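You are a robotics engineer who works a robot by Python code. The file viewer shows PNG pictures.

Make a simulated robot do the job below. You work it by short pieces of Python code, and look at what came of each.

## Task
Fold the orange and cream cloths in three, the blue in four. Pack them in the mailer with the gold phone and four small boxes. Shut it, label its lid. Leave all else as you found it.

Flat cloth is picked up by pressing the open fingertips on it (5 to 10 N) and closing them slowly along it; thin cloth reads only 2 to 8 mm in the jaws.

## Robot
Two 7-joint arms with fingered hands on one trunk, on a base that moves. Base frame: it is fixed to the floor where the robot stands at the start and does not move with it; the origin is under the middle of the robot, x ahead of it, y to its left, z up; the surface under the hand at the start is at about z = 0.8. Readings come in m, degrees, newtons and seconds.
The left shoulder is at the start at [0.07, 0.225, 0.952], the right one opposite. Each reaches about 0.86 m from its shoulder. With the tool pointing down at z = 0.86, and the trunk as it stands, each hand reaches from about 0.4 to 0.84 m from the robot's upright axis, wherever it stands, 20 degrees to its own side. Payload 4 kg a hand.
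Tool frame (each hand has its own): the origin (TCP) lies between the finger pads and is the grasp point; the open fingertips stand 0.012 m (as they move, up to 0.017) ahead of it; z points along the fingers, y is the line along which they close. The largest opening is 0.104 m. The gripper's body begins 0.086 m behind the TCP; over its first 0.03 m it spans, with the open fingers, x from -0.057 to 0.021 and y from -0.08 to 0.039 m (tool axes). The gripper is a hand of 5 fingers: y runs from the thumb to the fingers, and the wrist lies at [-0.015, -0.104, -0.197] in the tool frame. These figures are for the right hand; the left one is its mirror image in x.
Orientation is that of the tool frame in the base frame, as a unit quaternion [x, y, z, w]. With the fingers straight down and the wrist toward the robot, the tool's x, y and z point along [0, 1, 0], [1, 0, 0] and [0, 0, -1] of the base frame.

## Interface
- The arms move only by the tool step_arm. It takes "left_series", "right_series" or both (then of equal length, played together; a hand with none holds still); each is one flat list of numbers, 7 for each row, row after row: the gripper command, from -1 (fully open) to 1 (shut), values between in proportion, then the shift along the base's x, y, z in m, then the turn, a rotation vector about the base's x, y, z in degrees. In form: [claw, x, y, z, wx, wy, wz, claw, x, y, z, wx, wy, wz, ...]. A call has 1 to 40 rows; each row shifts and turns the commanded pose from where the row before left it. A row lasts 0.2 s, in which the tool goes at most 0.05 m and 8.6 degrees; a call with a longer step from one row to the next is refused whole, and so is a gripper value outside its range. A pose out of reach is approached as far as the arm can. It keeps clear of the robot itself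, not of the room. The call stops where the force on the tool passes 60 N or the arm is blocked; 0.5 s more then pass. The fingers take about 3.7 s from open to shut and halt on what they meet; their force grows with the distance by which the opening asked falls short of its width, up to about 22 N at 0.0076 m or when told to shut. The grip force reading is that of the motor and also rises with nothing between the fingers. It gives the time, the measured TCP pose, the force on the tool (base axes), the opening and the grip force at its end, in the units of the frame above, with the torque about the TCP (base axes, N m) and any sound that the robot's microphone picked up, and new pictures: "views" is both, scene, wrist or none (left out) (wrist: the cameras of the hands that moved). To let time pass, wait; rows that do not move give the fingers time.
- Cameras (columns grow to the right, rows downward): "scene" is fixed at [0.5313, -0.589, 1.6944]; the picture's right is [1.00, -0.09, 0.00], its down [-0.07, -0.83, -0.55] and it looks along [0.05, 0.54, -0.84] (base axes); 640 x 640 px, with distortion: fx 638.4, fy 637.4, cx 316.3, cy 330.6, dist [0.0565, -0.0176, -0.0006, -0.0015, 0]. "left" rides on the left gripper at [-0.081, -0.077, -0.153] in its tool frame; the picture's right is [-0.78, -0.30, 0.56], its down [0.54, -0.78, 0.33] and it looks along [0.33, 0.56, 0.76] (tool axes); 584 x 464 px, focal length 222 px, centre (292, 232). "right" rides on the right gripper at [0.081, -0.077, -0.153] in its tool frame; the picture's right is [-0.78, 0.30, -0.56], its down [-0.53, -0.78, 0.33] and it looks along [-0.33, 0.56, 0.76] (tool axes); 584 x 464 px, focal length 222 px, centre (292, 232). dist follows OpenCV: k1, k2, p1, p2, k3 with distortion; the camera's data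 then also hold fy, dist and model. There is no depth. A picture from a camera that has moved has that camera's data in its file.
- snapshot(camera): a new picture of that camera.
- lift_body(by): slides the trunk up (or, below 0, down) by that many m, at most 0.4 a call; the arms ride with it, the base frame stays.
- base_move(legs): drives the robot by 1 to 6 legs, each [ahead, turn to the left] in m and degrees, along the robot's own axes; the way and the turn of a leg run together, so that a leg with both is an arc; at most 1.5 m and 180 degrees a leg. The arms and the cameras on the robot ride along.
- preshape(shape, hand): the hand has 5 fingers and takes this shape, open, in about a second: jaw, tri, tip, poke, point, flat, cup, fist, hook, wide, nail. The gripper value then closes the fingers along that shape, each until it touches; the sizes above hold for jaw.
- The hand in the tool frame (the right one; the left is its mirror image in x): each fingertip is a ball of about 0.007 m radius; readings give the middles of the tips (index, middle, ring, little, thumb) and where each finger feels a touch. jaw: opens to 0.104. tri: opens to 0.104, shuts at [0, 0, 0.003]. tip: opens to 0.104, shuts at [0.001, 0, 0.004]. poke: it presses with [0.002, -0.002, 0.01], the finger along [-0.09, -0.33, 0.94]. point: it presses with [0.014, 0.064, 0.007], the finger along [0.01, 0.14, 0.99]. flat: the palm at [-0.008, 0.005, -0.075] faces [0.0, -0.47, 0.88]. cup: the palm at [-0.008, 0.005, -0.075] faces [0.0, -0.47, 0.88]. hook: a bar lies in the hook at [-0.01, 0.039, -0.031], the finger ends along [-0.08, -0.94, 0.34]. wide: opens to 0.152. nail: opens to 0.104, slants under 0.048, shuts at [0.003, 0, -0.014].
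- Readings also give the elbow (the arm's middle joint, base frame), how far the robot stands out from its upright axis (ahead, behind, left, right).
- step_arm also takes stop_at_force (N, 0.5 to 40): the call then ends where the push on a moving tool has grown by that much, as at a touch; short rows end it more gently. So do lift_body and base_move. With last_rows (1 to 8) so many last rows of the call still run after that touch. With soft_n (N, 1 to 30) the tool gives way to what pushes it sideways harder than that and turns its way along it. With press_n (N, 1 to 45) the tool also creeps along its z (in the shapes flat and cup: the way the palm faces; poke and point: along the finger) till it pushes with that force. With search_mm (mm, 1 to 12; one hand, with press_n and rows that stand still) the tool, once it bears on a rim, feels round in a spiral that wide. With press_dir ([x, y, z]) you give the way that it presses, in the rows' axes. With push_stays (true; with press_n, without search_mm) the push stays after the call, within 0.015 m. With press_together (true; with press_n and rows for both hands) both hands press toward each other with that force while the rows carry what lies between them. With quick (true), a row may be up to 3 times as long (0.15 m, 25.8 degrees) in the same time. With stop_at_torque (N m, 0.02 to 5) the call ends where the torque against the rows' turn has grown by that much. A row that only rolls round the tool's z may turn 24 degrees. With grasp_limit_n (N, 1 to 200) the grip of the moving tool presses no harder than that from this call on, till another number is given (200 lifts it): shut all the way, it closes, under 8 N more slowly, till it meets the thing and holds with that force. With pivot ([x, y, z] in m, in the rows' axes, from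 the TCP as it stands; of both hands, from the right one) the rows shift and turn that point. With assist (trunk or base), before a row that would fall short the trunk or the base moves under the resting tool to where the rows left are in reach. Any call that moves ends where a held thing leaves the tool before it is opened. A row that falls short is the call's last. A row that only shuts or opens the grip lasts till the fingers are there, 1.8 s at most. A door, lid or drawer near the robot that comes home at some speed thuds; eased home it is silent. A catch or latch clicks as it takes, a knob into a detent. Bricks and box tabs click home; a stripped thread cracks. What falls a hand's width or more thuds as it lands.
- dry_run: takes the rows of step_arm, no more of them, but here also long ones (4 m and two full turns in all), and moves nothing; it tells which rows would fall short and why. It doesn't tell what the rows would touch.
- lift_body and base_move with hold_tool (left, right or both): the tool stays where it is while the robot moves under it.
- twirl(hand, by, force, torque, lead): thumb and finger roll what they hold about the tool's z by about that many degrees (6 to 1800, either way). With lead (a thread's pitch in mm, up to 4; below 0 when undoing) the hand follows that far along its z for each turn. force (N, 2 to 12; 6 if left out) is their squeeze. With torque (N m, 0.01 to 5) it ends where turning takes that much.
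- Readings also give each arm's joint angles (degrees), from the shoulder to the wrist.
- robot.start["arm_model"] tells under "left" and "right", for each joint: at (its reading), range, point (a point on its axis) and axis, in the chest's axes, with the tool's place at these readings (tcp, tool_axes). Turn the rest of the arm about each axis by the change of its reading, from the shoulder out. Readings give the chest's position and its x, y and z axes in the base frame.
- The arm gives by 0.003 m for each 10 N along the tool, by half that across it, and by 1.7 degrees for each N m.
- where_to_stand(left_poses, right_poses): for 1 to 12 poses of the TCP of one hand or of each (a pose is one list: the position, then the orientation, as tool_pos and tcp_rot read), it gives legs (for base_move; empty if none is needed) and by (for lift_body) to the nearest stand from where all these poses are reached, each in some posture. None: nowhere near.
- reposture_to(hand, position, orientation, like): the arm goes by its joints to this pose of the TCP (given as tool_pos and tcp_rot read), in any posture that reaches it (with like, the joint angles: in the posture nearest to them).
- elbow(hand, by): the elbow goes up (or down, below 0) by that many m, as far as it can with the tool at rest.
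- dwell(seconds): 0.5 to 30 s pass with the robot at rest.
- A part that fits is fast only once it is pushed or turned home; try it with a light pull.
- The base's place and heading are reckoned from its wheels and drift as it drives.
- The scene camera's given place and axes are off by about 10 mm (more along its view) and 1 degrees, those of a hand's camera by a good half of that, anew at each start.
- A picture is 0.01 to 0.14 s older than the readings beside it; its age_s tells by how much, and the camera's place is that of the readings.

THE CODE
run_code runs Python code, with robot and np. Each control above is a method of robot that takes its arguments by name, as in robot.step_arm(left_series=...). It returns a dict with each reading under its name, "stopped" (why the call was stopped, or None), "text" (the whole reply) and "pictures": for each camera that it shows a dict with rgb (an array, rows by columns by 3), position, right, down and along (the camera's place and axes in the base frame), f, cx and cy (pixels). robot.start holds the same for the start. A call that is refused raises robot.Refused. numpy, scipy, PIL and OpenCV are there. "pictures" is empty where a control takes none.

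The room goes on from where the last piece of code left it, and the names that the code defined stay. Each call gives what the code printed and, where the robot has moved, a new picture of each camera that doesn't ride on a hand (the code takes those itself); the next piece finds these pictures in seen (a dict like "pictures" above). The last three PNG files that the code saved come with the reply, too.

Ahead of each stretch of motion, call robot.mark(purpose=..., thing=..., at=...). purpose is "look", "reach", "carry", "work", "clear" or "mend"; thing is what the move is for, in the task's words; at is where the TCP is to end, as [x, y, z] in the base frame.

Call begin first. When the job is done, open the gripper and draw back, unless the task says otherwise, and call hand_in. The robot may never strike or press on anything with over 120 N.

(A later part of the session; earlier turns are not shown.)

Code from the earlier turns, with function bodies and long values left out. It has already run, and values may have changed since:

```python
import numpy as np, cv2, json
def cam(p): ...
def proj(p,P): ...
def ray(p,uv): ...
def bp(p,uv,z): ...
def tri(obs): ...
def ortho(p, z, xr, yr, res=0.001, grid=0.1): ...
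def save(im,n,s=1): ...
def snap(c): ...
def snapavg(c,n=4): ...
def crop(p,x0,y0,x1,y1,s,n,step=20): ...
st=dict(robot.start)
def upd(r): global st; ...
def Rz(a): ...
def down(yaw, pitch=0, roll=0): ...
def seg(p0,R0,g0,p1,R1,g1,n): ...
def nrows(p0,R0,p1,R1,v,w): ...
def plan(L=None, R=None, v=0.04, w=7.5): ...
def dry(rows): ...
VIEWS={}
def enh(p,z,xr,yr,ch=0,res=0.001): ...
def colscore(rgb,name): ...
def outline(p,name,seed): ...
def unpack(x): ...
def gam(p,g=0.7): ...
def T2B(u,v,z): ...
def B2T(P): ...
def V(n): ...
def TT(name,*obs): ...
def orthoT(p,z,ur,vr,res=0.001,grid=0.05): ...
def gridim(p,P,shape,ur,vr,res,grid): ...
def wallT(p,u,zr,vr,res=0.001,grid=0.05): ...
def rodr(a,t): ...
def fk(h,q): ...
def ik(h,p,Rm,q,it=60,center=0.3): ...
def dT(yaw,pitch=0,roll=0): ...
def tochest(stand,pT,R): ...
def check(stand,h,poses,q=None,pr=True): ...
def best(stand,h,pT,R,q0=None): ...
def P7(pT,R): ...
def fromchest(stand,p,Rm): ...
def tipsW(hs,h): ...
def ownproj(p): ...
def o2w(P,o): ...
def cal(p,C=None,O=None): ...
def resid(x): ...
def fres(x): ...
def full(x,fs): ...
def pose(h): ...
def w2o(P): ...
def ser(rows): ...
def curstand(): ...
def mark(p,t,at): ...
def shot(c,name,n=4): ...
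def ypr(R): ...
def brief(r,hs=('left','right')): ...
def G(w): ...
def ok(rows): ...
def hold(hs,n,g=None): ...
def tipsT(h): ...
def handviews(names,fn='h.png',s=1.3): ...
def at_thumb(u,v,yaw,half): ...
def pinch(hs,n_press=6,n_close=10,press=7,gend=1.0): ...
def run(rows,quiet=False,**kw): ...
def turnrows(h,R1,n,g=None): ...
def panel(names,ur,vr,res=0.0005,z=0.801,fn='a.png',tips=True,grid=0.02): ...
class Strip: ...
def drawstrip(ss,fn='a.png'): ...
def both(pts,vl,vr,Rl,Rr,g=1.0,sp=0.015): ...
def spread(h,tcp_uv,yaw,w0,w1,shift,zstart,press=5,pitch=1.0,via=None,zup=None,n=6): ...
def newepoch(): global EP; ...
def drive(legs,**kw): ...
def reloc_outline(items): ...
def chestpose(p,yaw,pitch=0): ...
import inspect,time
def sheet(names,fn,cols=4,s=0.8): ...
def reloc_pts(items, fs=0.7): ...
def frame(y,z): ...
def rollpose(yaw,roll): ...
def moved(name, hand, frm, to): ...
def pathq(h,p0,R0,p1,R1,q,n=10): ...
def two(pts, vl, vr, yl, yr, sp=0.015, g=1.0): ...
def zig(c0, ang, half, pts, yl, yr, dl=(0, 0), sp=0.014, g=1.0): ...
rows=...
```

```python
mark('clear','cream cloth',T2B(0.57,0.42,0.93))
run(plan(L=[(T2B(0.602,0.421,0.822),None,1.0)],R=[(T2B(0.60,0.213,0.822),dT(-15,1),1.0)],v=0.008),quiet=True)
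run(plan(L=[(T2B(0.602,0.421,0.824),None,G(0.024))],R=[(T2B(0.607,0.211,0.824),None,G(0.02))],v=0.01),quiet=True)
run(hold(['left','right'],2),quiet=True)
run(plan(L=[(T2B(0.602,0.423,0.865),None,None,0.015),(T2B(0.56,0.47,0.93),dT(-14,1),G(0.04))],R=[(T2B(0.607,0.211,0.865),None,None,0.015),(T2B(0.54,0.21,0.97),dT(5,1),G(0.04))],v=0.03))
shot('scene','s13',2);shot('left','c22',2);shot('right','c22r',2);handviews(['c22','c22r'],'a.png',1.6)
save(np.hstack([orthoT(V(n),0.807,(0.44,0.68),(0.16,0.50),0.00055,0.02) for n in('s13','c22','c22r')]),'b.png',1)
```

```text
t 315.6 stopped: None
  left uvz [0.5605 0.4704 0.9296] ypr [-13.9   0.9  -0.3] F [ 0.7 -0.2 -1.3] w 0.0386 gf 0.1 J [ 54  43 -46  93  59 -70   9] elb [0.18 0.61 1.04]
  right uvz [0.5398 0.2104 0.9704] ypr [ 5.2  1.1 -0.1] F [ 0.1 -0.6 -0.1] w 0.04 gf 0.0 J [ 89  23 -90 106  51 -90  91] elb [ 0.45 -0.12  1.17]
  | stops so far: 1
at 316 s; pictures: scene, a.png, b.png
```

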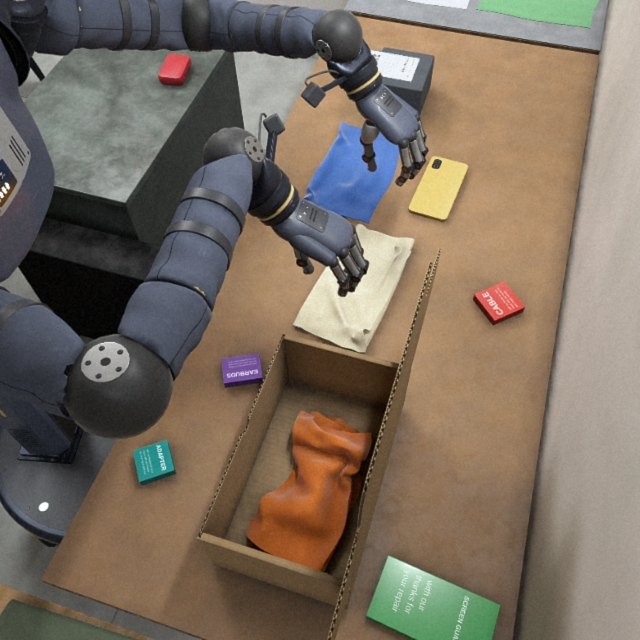

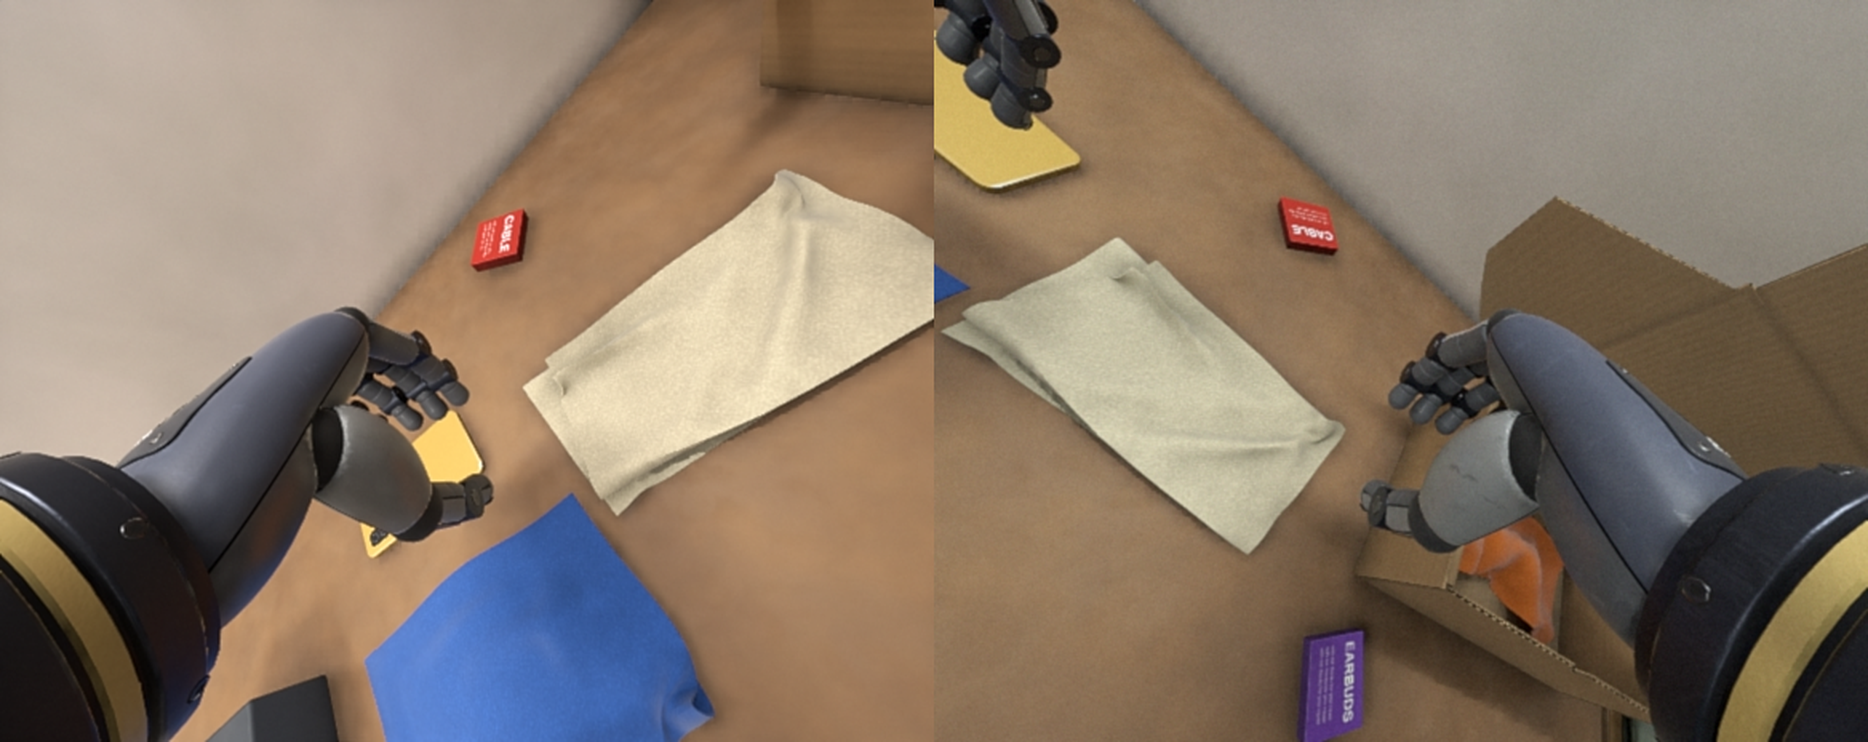

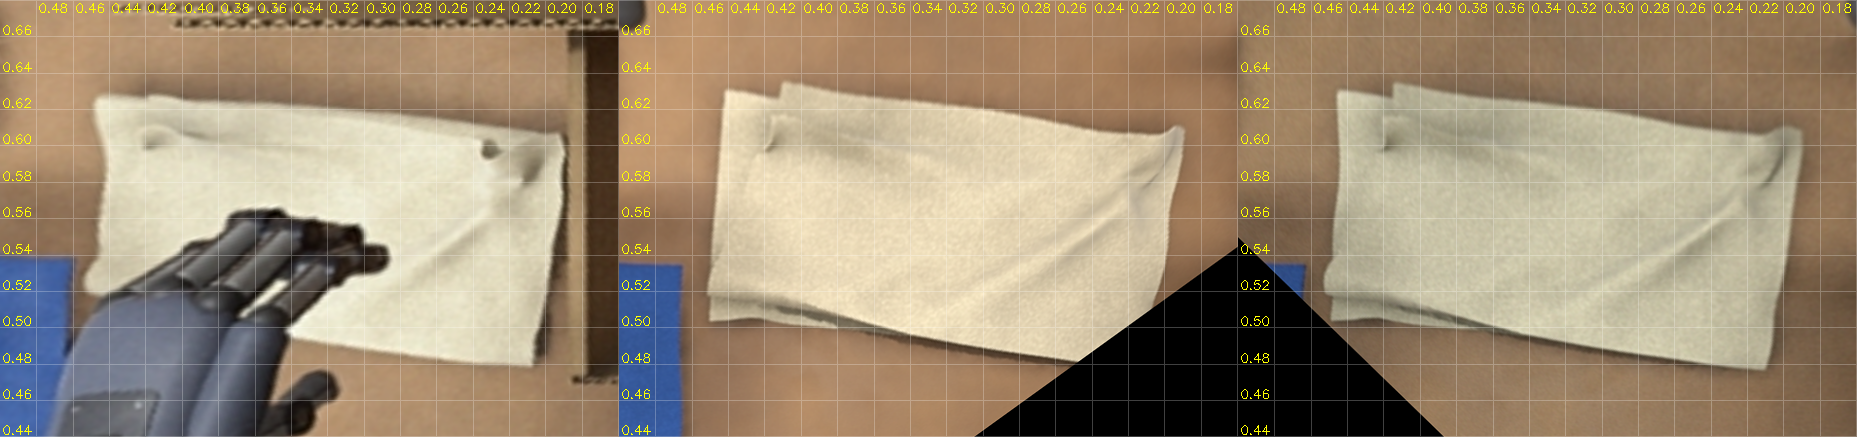

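```python
save(np.hstack([orthoT(V(n),0.804,(0.36,0.60),(0.43,0.76),0.0005,0.02) for n in('s11','c22','c20')]),'a.png',0.95)
save(np.hstack([orthoT(V(n),0.804,(0.36,0.60),(0.43,0.76),0.0005,0.02) for n in('s7','c10r','c17')]),'b.png',0.95)
S=curstand();qL=np.radians(st['left_joint angles'])
check(S,'left',[((0.475,0.59,0.87),dT(-60,1)),((0.475,0.59,0.815),dT(-90,1)),((0.475,0.60,0.96),dT(-90,1)),((0.475,0.49,0.83),dT(-90,1))],qL)
```

```text
left [0.475 0.59  0.87 ] m 38 j6 q [ 52.  54. -46.  70. 101. -77. -69.] elb [0.13 0.64 1.06] wr [0.43 0.69 1.07] wr_c [ 0.55  0.46 -0.11]
left [0.475 0.59  0.815] m 24 j6 q [  63.   43.  -64.   45.  108.  -91. -106.] elb [0.2  0.61 1.07] wr [0.49 0.7  1.01] wr_c [ 0.61  0.46 -0.16]
left [0.475 0.6   0.96 ] m 18 j6 q [ 83.  50. -79.  53. 121. -97. -97.] elb [0.19 0.64 1.15] wr [0.49 0.71 1.16] wr_c [ 0.61  0.47 -0.02]
left [0.475 0.49  0.83 ] m 39 j6 q [ 68.  47. -80.  69. 117. -76. -90.] elb [0.19 0.62 1.09] wr [0.49 0.6  1.03] wr_c [ 0.58  0.36 -0.15]
at 316 s; pictures: a.png, b.png
```

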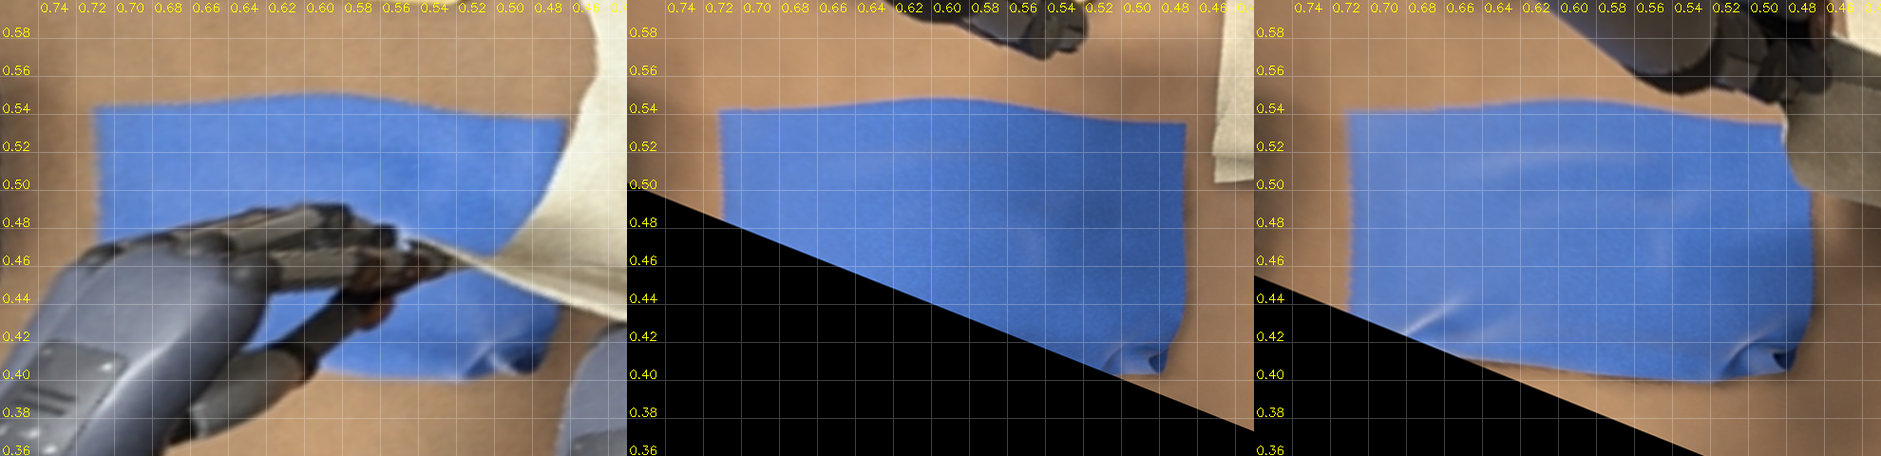

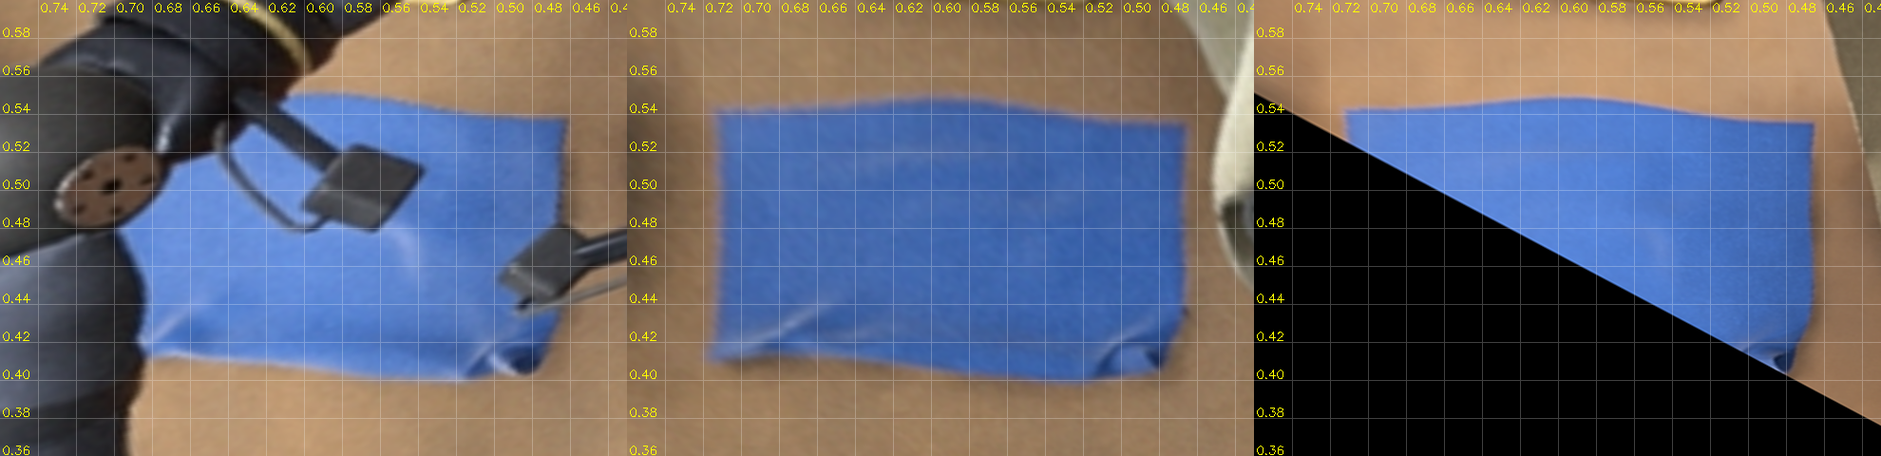

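```python
mark('reach','blue cloth',T2B(0.471,0.589,0.815))
rows=plan(L=[(T2B(0.472,0.585,0.85),dT(-88,1),G(0.044)),(T2B(0.471,0.589,0.8165),None,None,0.012)],v=0.03,w=8)
if ok(rows):
    run(rows,quiet=True);run(hold(['left'],4),press_n=10);print(tipsT('left'))
    run(hold(['left'],2,1.0),press_n=10)
    run(plan(L=[(T2B(0.471,0.589,0.86),None,1.0,0.012),(T2B(0.471,0.60,0.93),None,1.0,0.016),(T2B(0.471,0.635,0.945),None,1.0,0.012)]))
    time.sleep(2)
    shot('scene','s14',2);shot('left','b0',2);shot('right','b0r',2);handviews(['b0','b0r'],'a.png',1.6);crop(VIEWS['s14'],290,60,450,240,6,'b.png')
```

```text
t 319.6 stopped: None
  left uvz [0.4698 0.5889 0.813 ] ypr [-88.1   0.9   0.4] F [-2.7 -0.1  9.3] w 0.044 gf 0.0 J [  54   41  -44   48   94  -95 -102] elb [0.19 0.6  1.04]
  | left_mean force: [-1.43, 0.38, 4.79]
  | right_mean force: [-0.24, -0.63, 0.12]
  | stops so far: 1
[[0.465  0.5597 0.8092]
 [0.481  0.5596 0.8088]
 [0.4989 0.5598 0.8129]
 [0.5138 0.5597 0.8269]
 [0.4693 0.6195 0.8092]]
t 322.3 stopped: None
  left uvz [0.4713 0.5878 0.8137] ypr [-88.2   1.1   0.5] F [ 1.1 -1.6 10. ] w 0.0 gf 21.6 J [  55   41  -44   48   95  -95 -103] elb [0.19 0.6  1.04]
  | left_mean force: [0.03, -1.05, 10.07]
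  | right_mean force: [-0.19, -0.45, 0.14]
  | stops so far: 1
t 325.2 stopped: None
  left uvz [0.4694 0.6362 0.9387] ypr [-88.2   1.1   0.1] F [ 0.7 -1.8 -2. ] w 0.0 gf 21.8 J [  68   44  -42   45   94 -109 -100] elb [0.2  0.62 1.09]
  | stops so far: 1
at 327 s; pictures: scene, a.png, b.png
```

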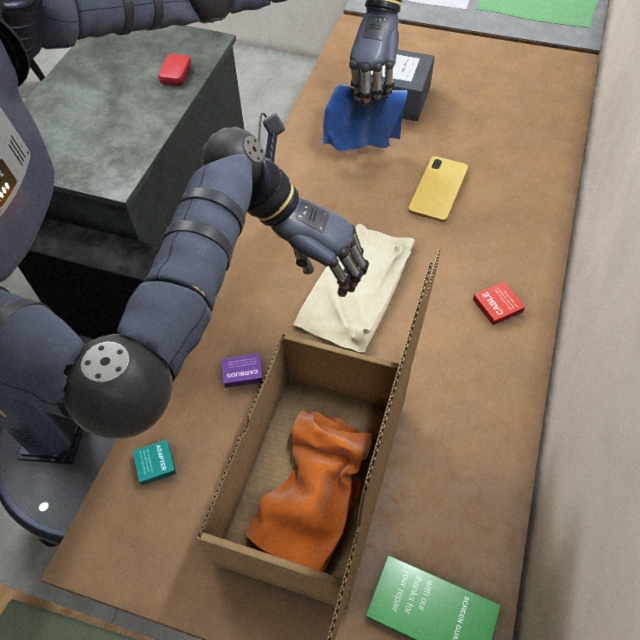

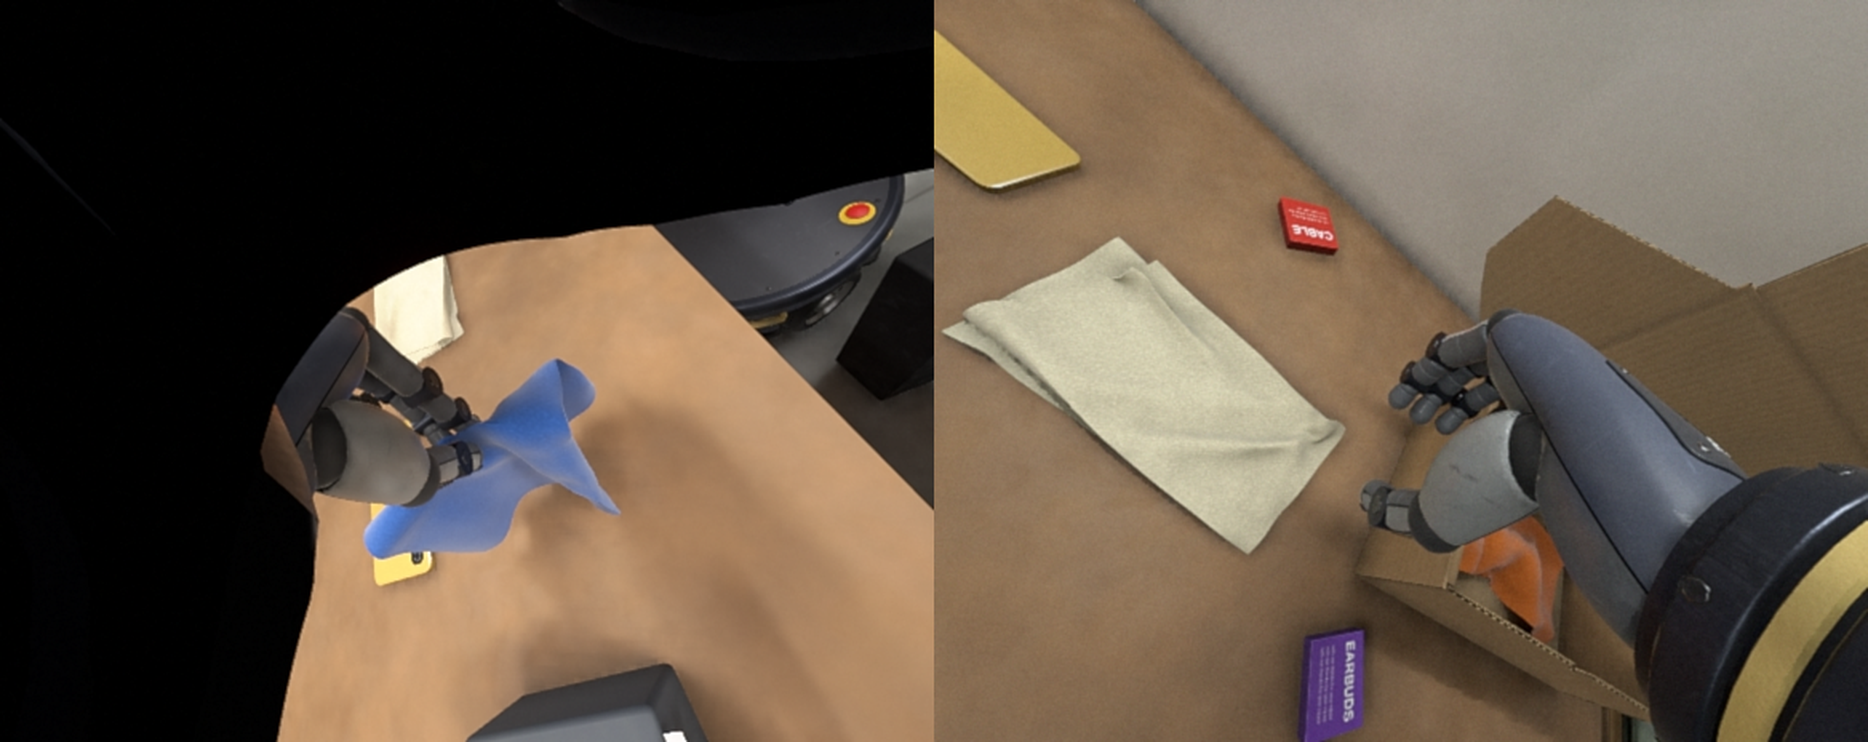

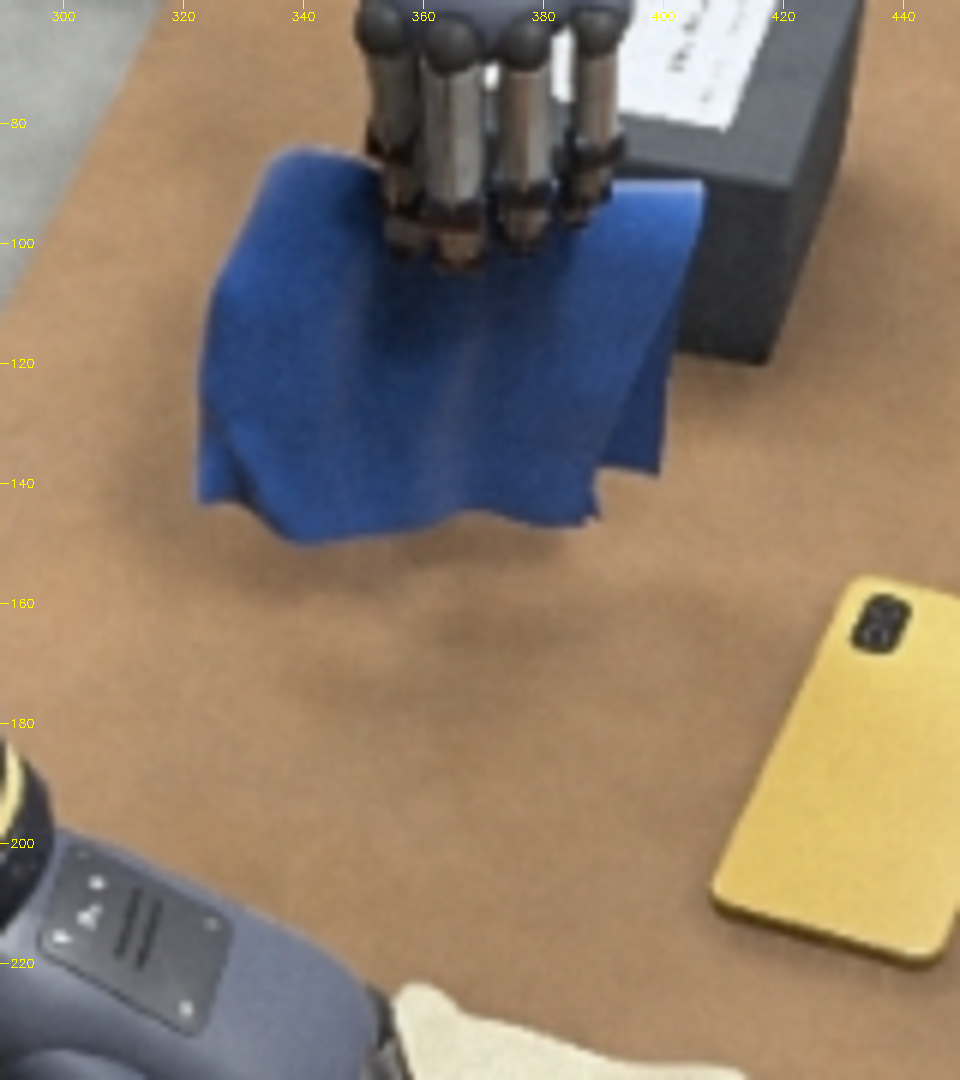

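```python
crop(VIEWS['b0'],220,200,410,370,6,'a.png')
for a,b in[((338,150),(371,245)),((322.5,143),(387,321)),((326,106),(349,225)),((399,138),(237,348))]:
    TT(str(a),('s14',a),('b0',b))
for uv in[(338,150),(368,144.5),(389,146),(399,138),(322.5,143)]:
    print(uv,[B2T(bp(V('s14'),np.array([uv]),z)[0]).round(3) for z in(0.82,0.835,0.85)])
```

```text
(338, 150) [0.4209 0.6055 0.825 ] [0.0137 0.0137]
(322.5, 143) [0.4115 0.6707 0.7926] [0.0284 0.0284]
(326, 106) [0.4071 0.6147 0.9163] [0.0011 0.0011]
(399, 138) [0.5653 0.6479 0.8778] [0.0283 0.0283]
(338, 150) [array([0.432, 0.614, 0.82 ]), array([0.437, 0.598, 0.835]), array([0.442, 0.582, 0.85 ])]
(368, 144.5) [array([0.485, 0.647, 0.82 ]), array([0.488, 0.63 , 0.835]), array([0.492, 0.613, 0.85 ])]
(389, 146) [array([0.525, 0.654, 0.82 ]), array([0.528, 0.637, 0.835]), array([0.532, 0.62 , 0.85 ])]
(399, 138) [array([0.538, 0.682, 0.82 ]), array([0.541, 0.665, 0.835]), array([0.544, 0.647, 0.85 ])]
(322.5, 143) [array([0.397, 0.625, 0.82 ]), array([0.403, 0.608, 0.835]), array([0.408, 0.592, 0.85 ])]
at 327 s; pictures: a.png
```

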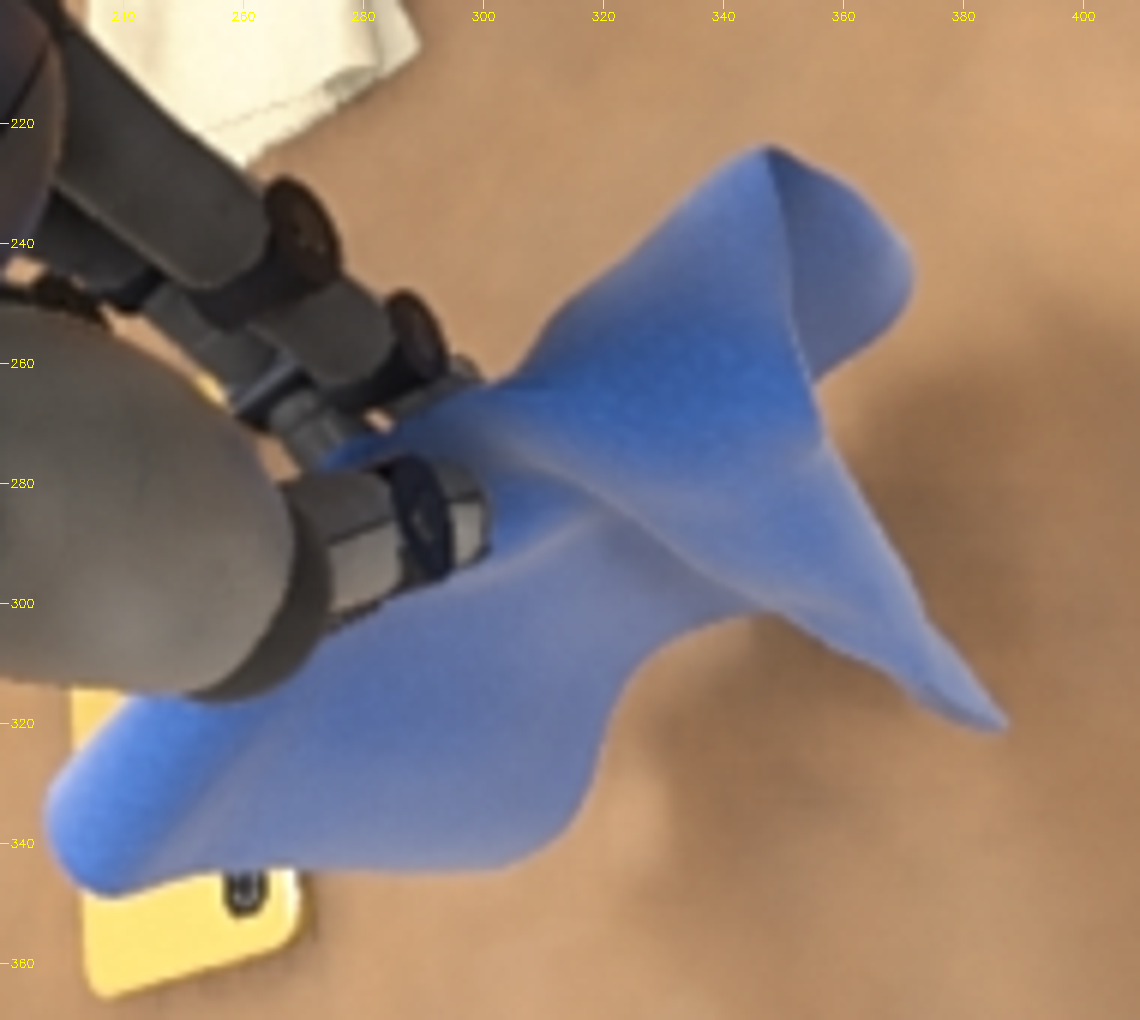

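```python
mark('work','blue cloth',T2B(0.408,0.45,0.823))
pts=[(0.41,0.655,0.935),(0.408,0.63,0.905),(0.408,0.57,0.888),(0.408,0.51,0.868),(0.408,0.465,0.842),(0.408,0.448,0.824)]
rows=plan(L=[(T2B(*p),dT(-88,1),1.0) for p in pts],v=0.014)
if ok(rows):
    run(rows)
    shot('scene','s15',2);shot('left','b1',2);shot('right','b1r',2);handviews(['b1','b1r'],'a.png',1.6);crop(VIEWS['s15'],250,120,410,280,6,'b.png')
```

```text
t 332.2 stopped: None
  left uvz [0.4076 0.4475 0.8241] ypr [-88.1   1.    0.1] F [-0.4 -0.7  0.3] w 0.0 gf 21.9 J [ 39  49 -43  92  96 -83 -74] elb [0.12 0.62 1.01]
  | stops so far: 1
at 332 s; pictures: scene, a.png, b.png
```

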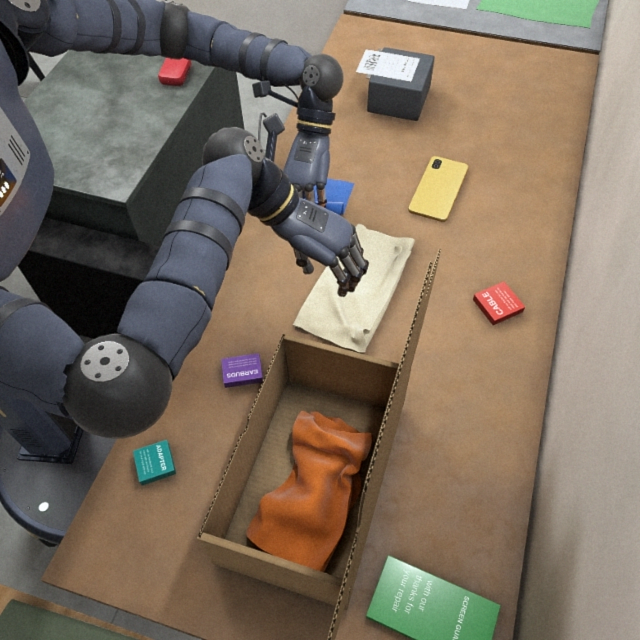

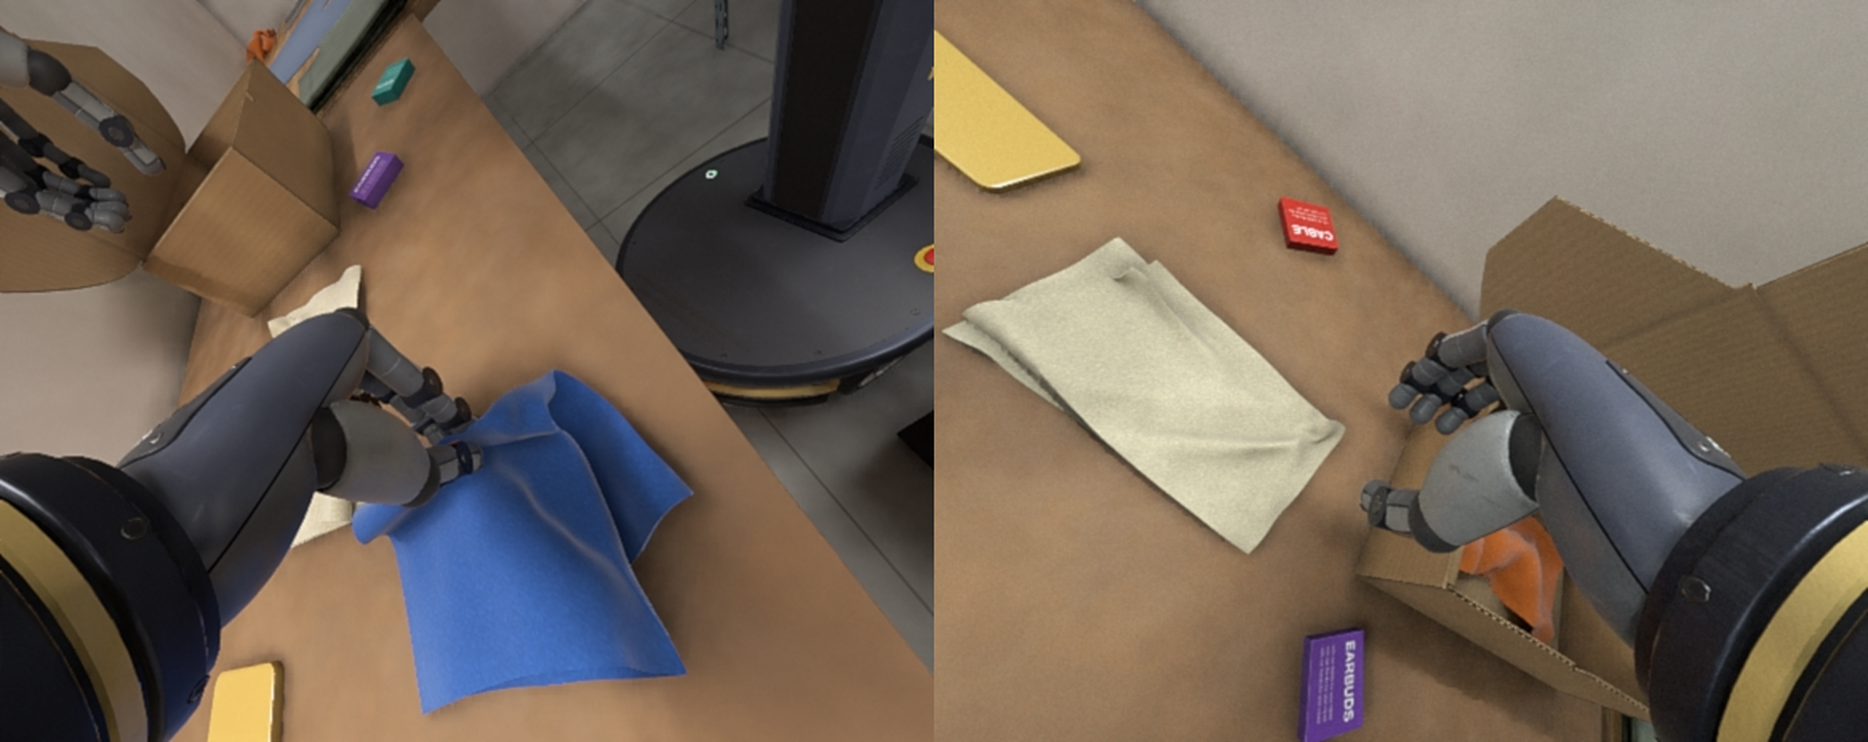

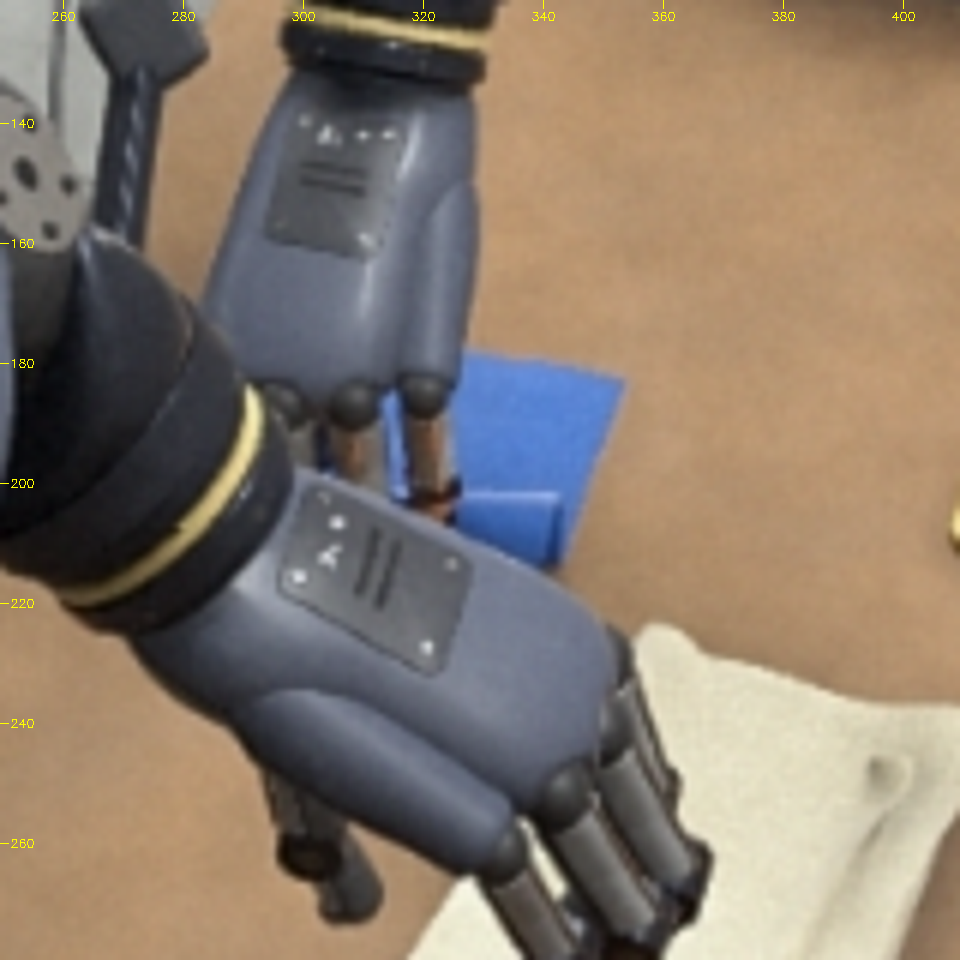

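```python
shot('left','b1',4)
save(np.hstack([orthoT(V('b1'),z,(0.30,0.53),(0.39,0.62),0.0003,0.02) for z in(0.803,0.812)]),'a.png',1.2)
im=VIEWS['b1']['rgb'];crop(VIEWS['b1'],210,210,450,460,5,'b.png')
```

```text
at 332 s; pictures: a.png, b.png
```

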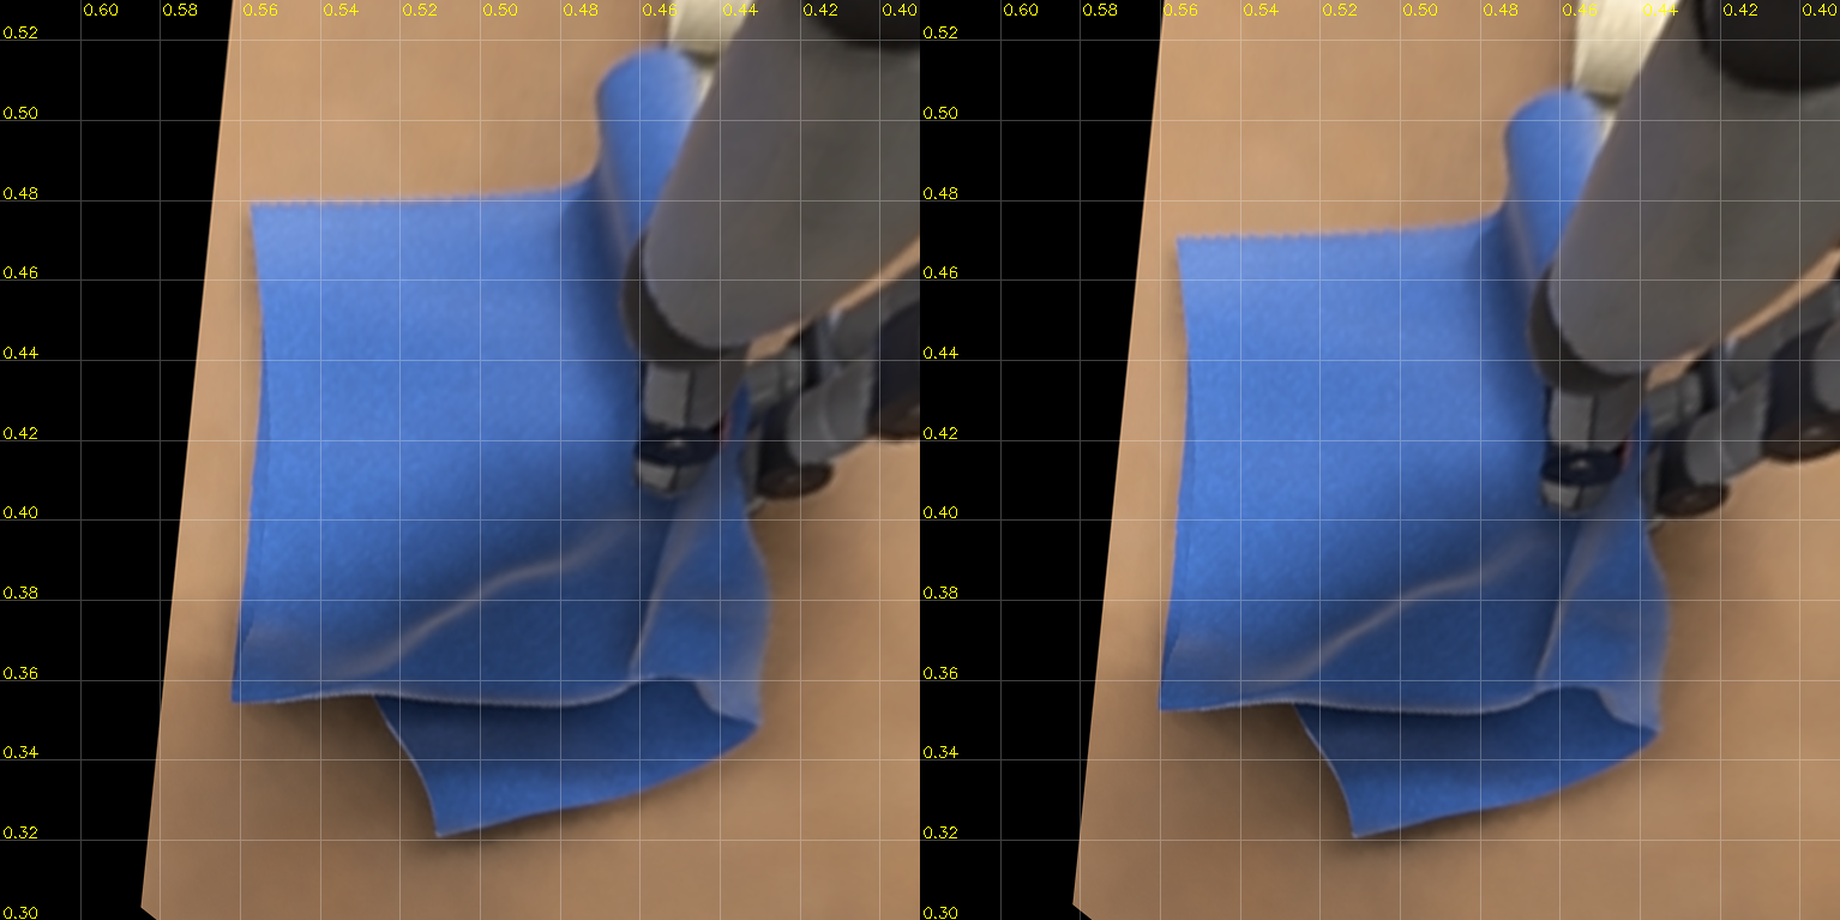

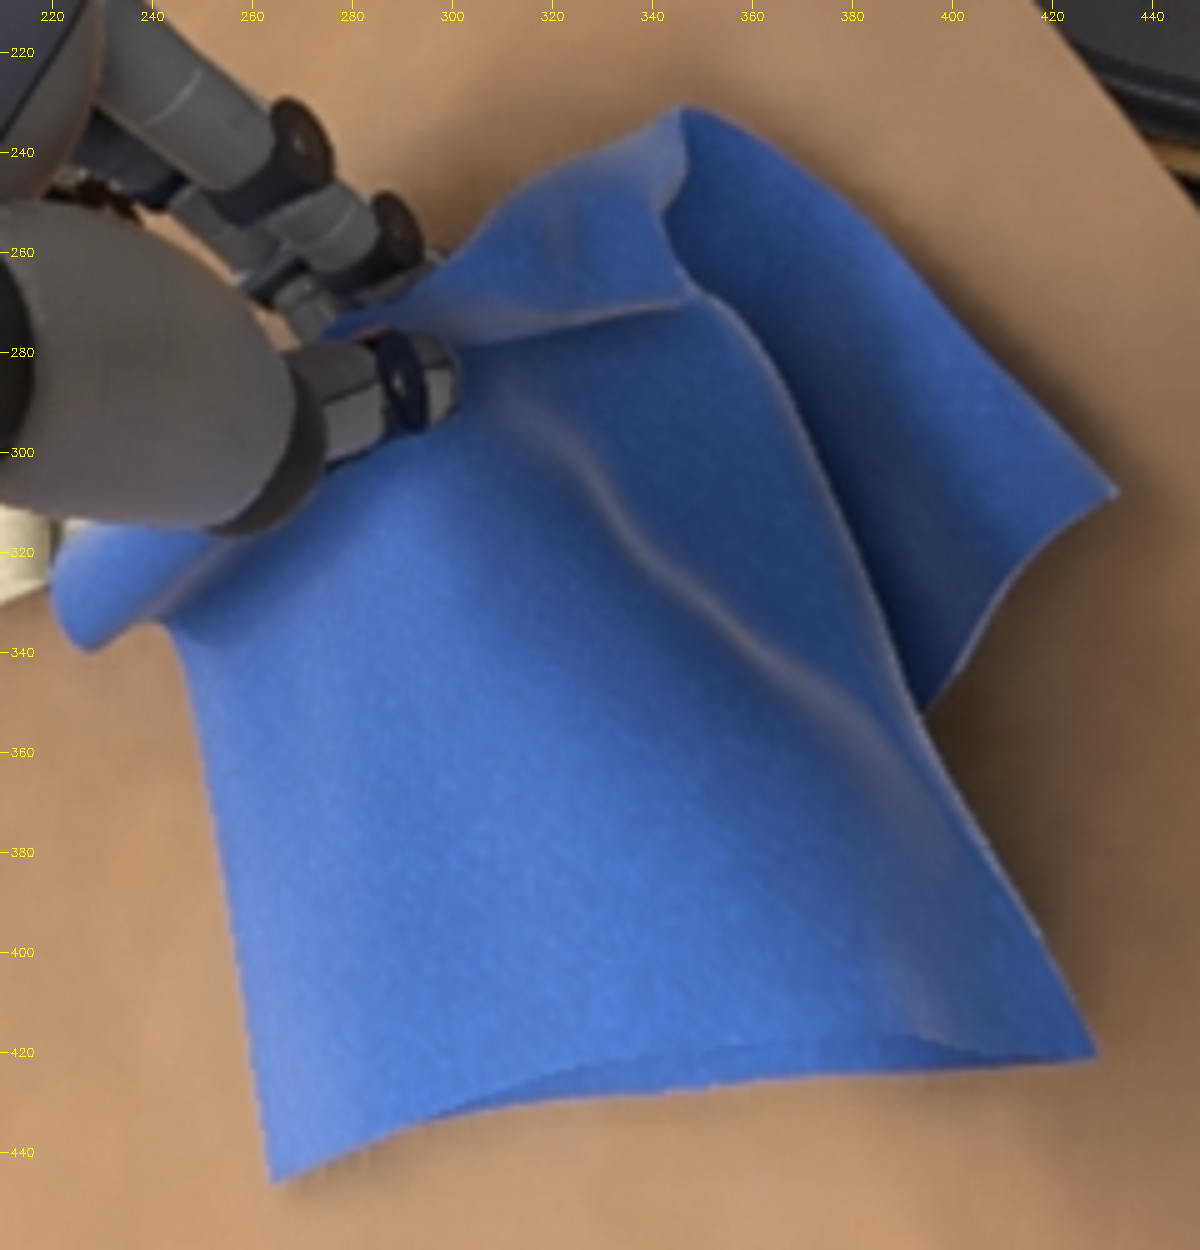

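```python
mark('work','blue cloth',T2B(0.365,0.452,0.816))
run(plan(L=[(T2B(0.408,0.448,0.82),None,G(0.04),0.01)]),quiet=True);run(hold(['left'],2),quiet=True)
run(plan(L=[(T2B(0.404,0.448,0.858),None,G(0.05),0.015),(T2B(0.37,0.45,0.862),None,G(0.056),0.015)]))
shot('scene','s16',2);shot('left','b2',3)
save(np.hstack([orthoT(V(n),0.806,(0.30,0.53),(0.39,0.62),0.0003,0.02) for n in('b2','s16')]),'a.png',1.2);crop(VIEWS['b2'],200,190,450,450,5,'b.png')
```

```text
t 335.9 stopped: None
  left uvz [0.3701 0.4514 0.8617] ypr [-88.2   1.    0.2] F [-0.4 -0.7 -0.7] w 0.0556 gf 0.2 J [ 36  56 -39 102 100 -83 -69] elb [0.08 0.64 1.03]
  | stops so far: 1
at 336 s; pictures: scene, a.png, b.png
```

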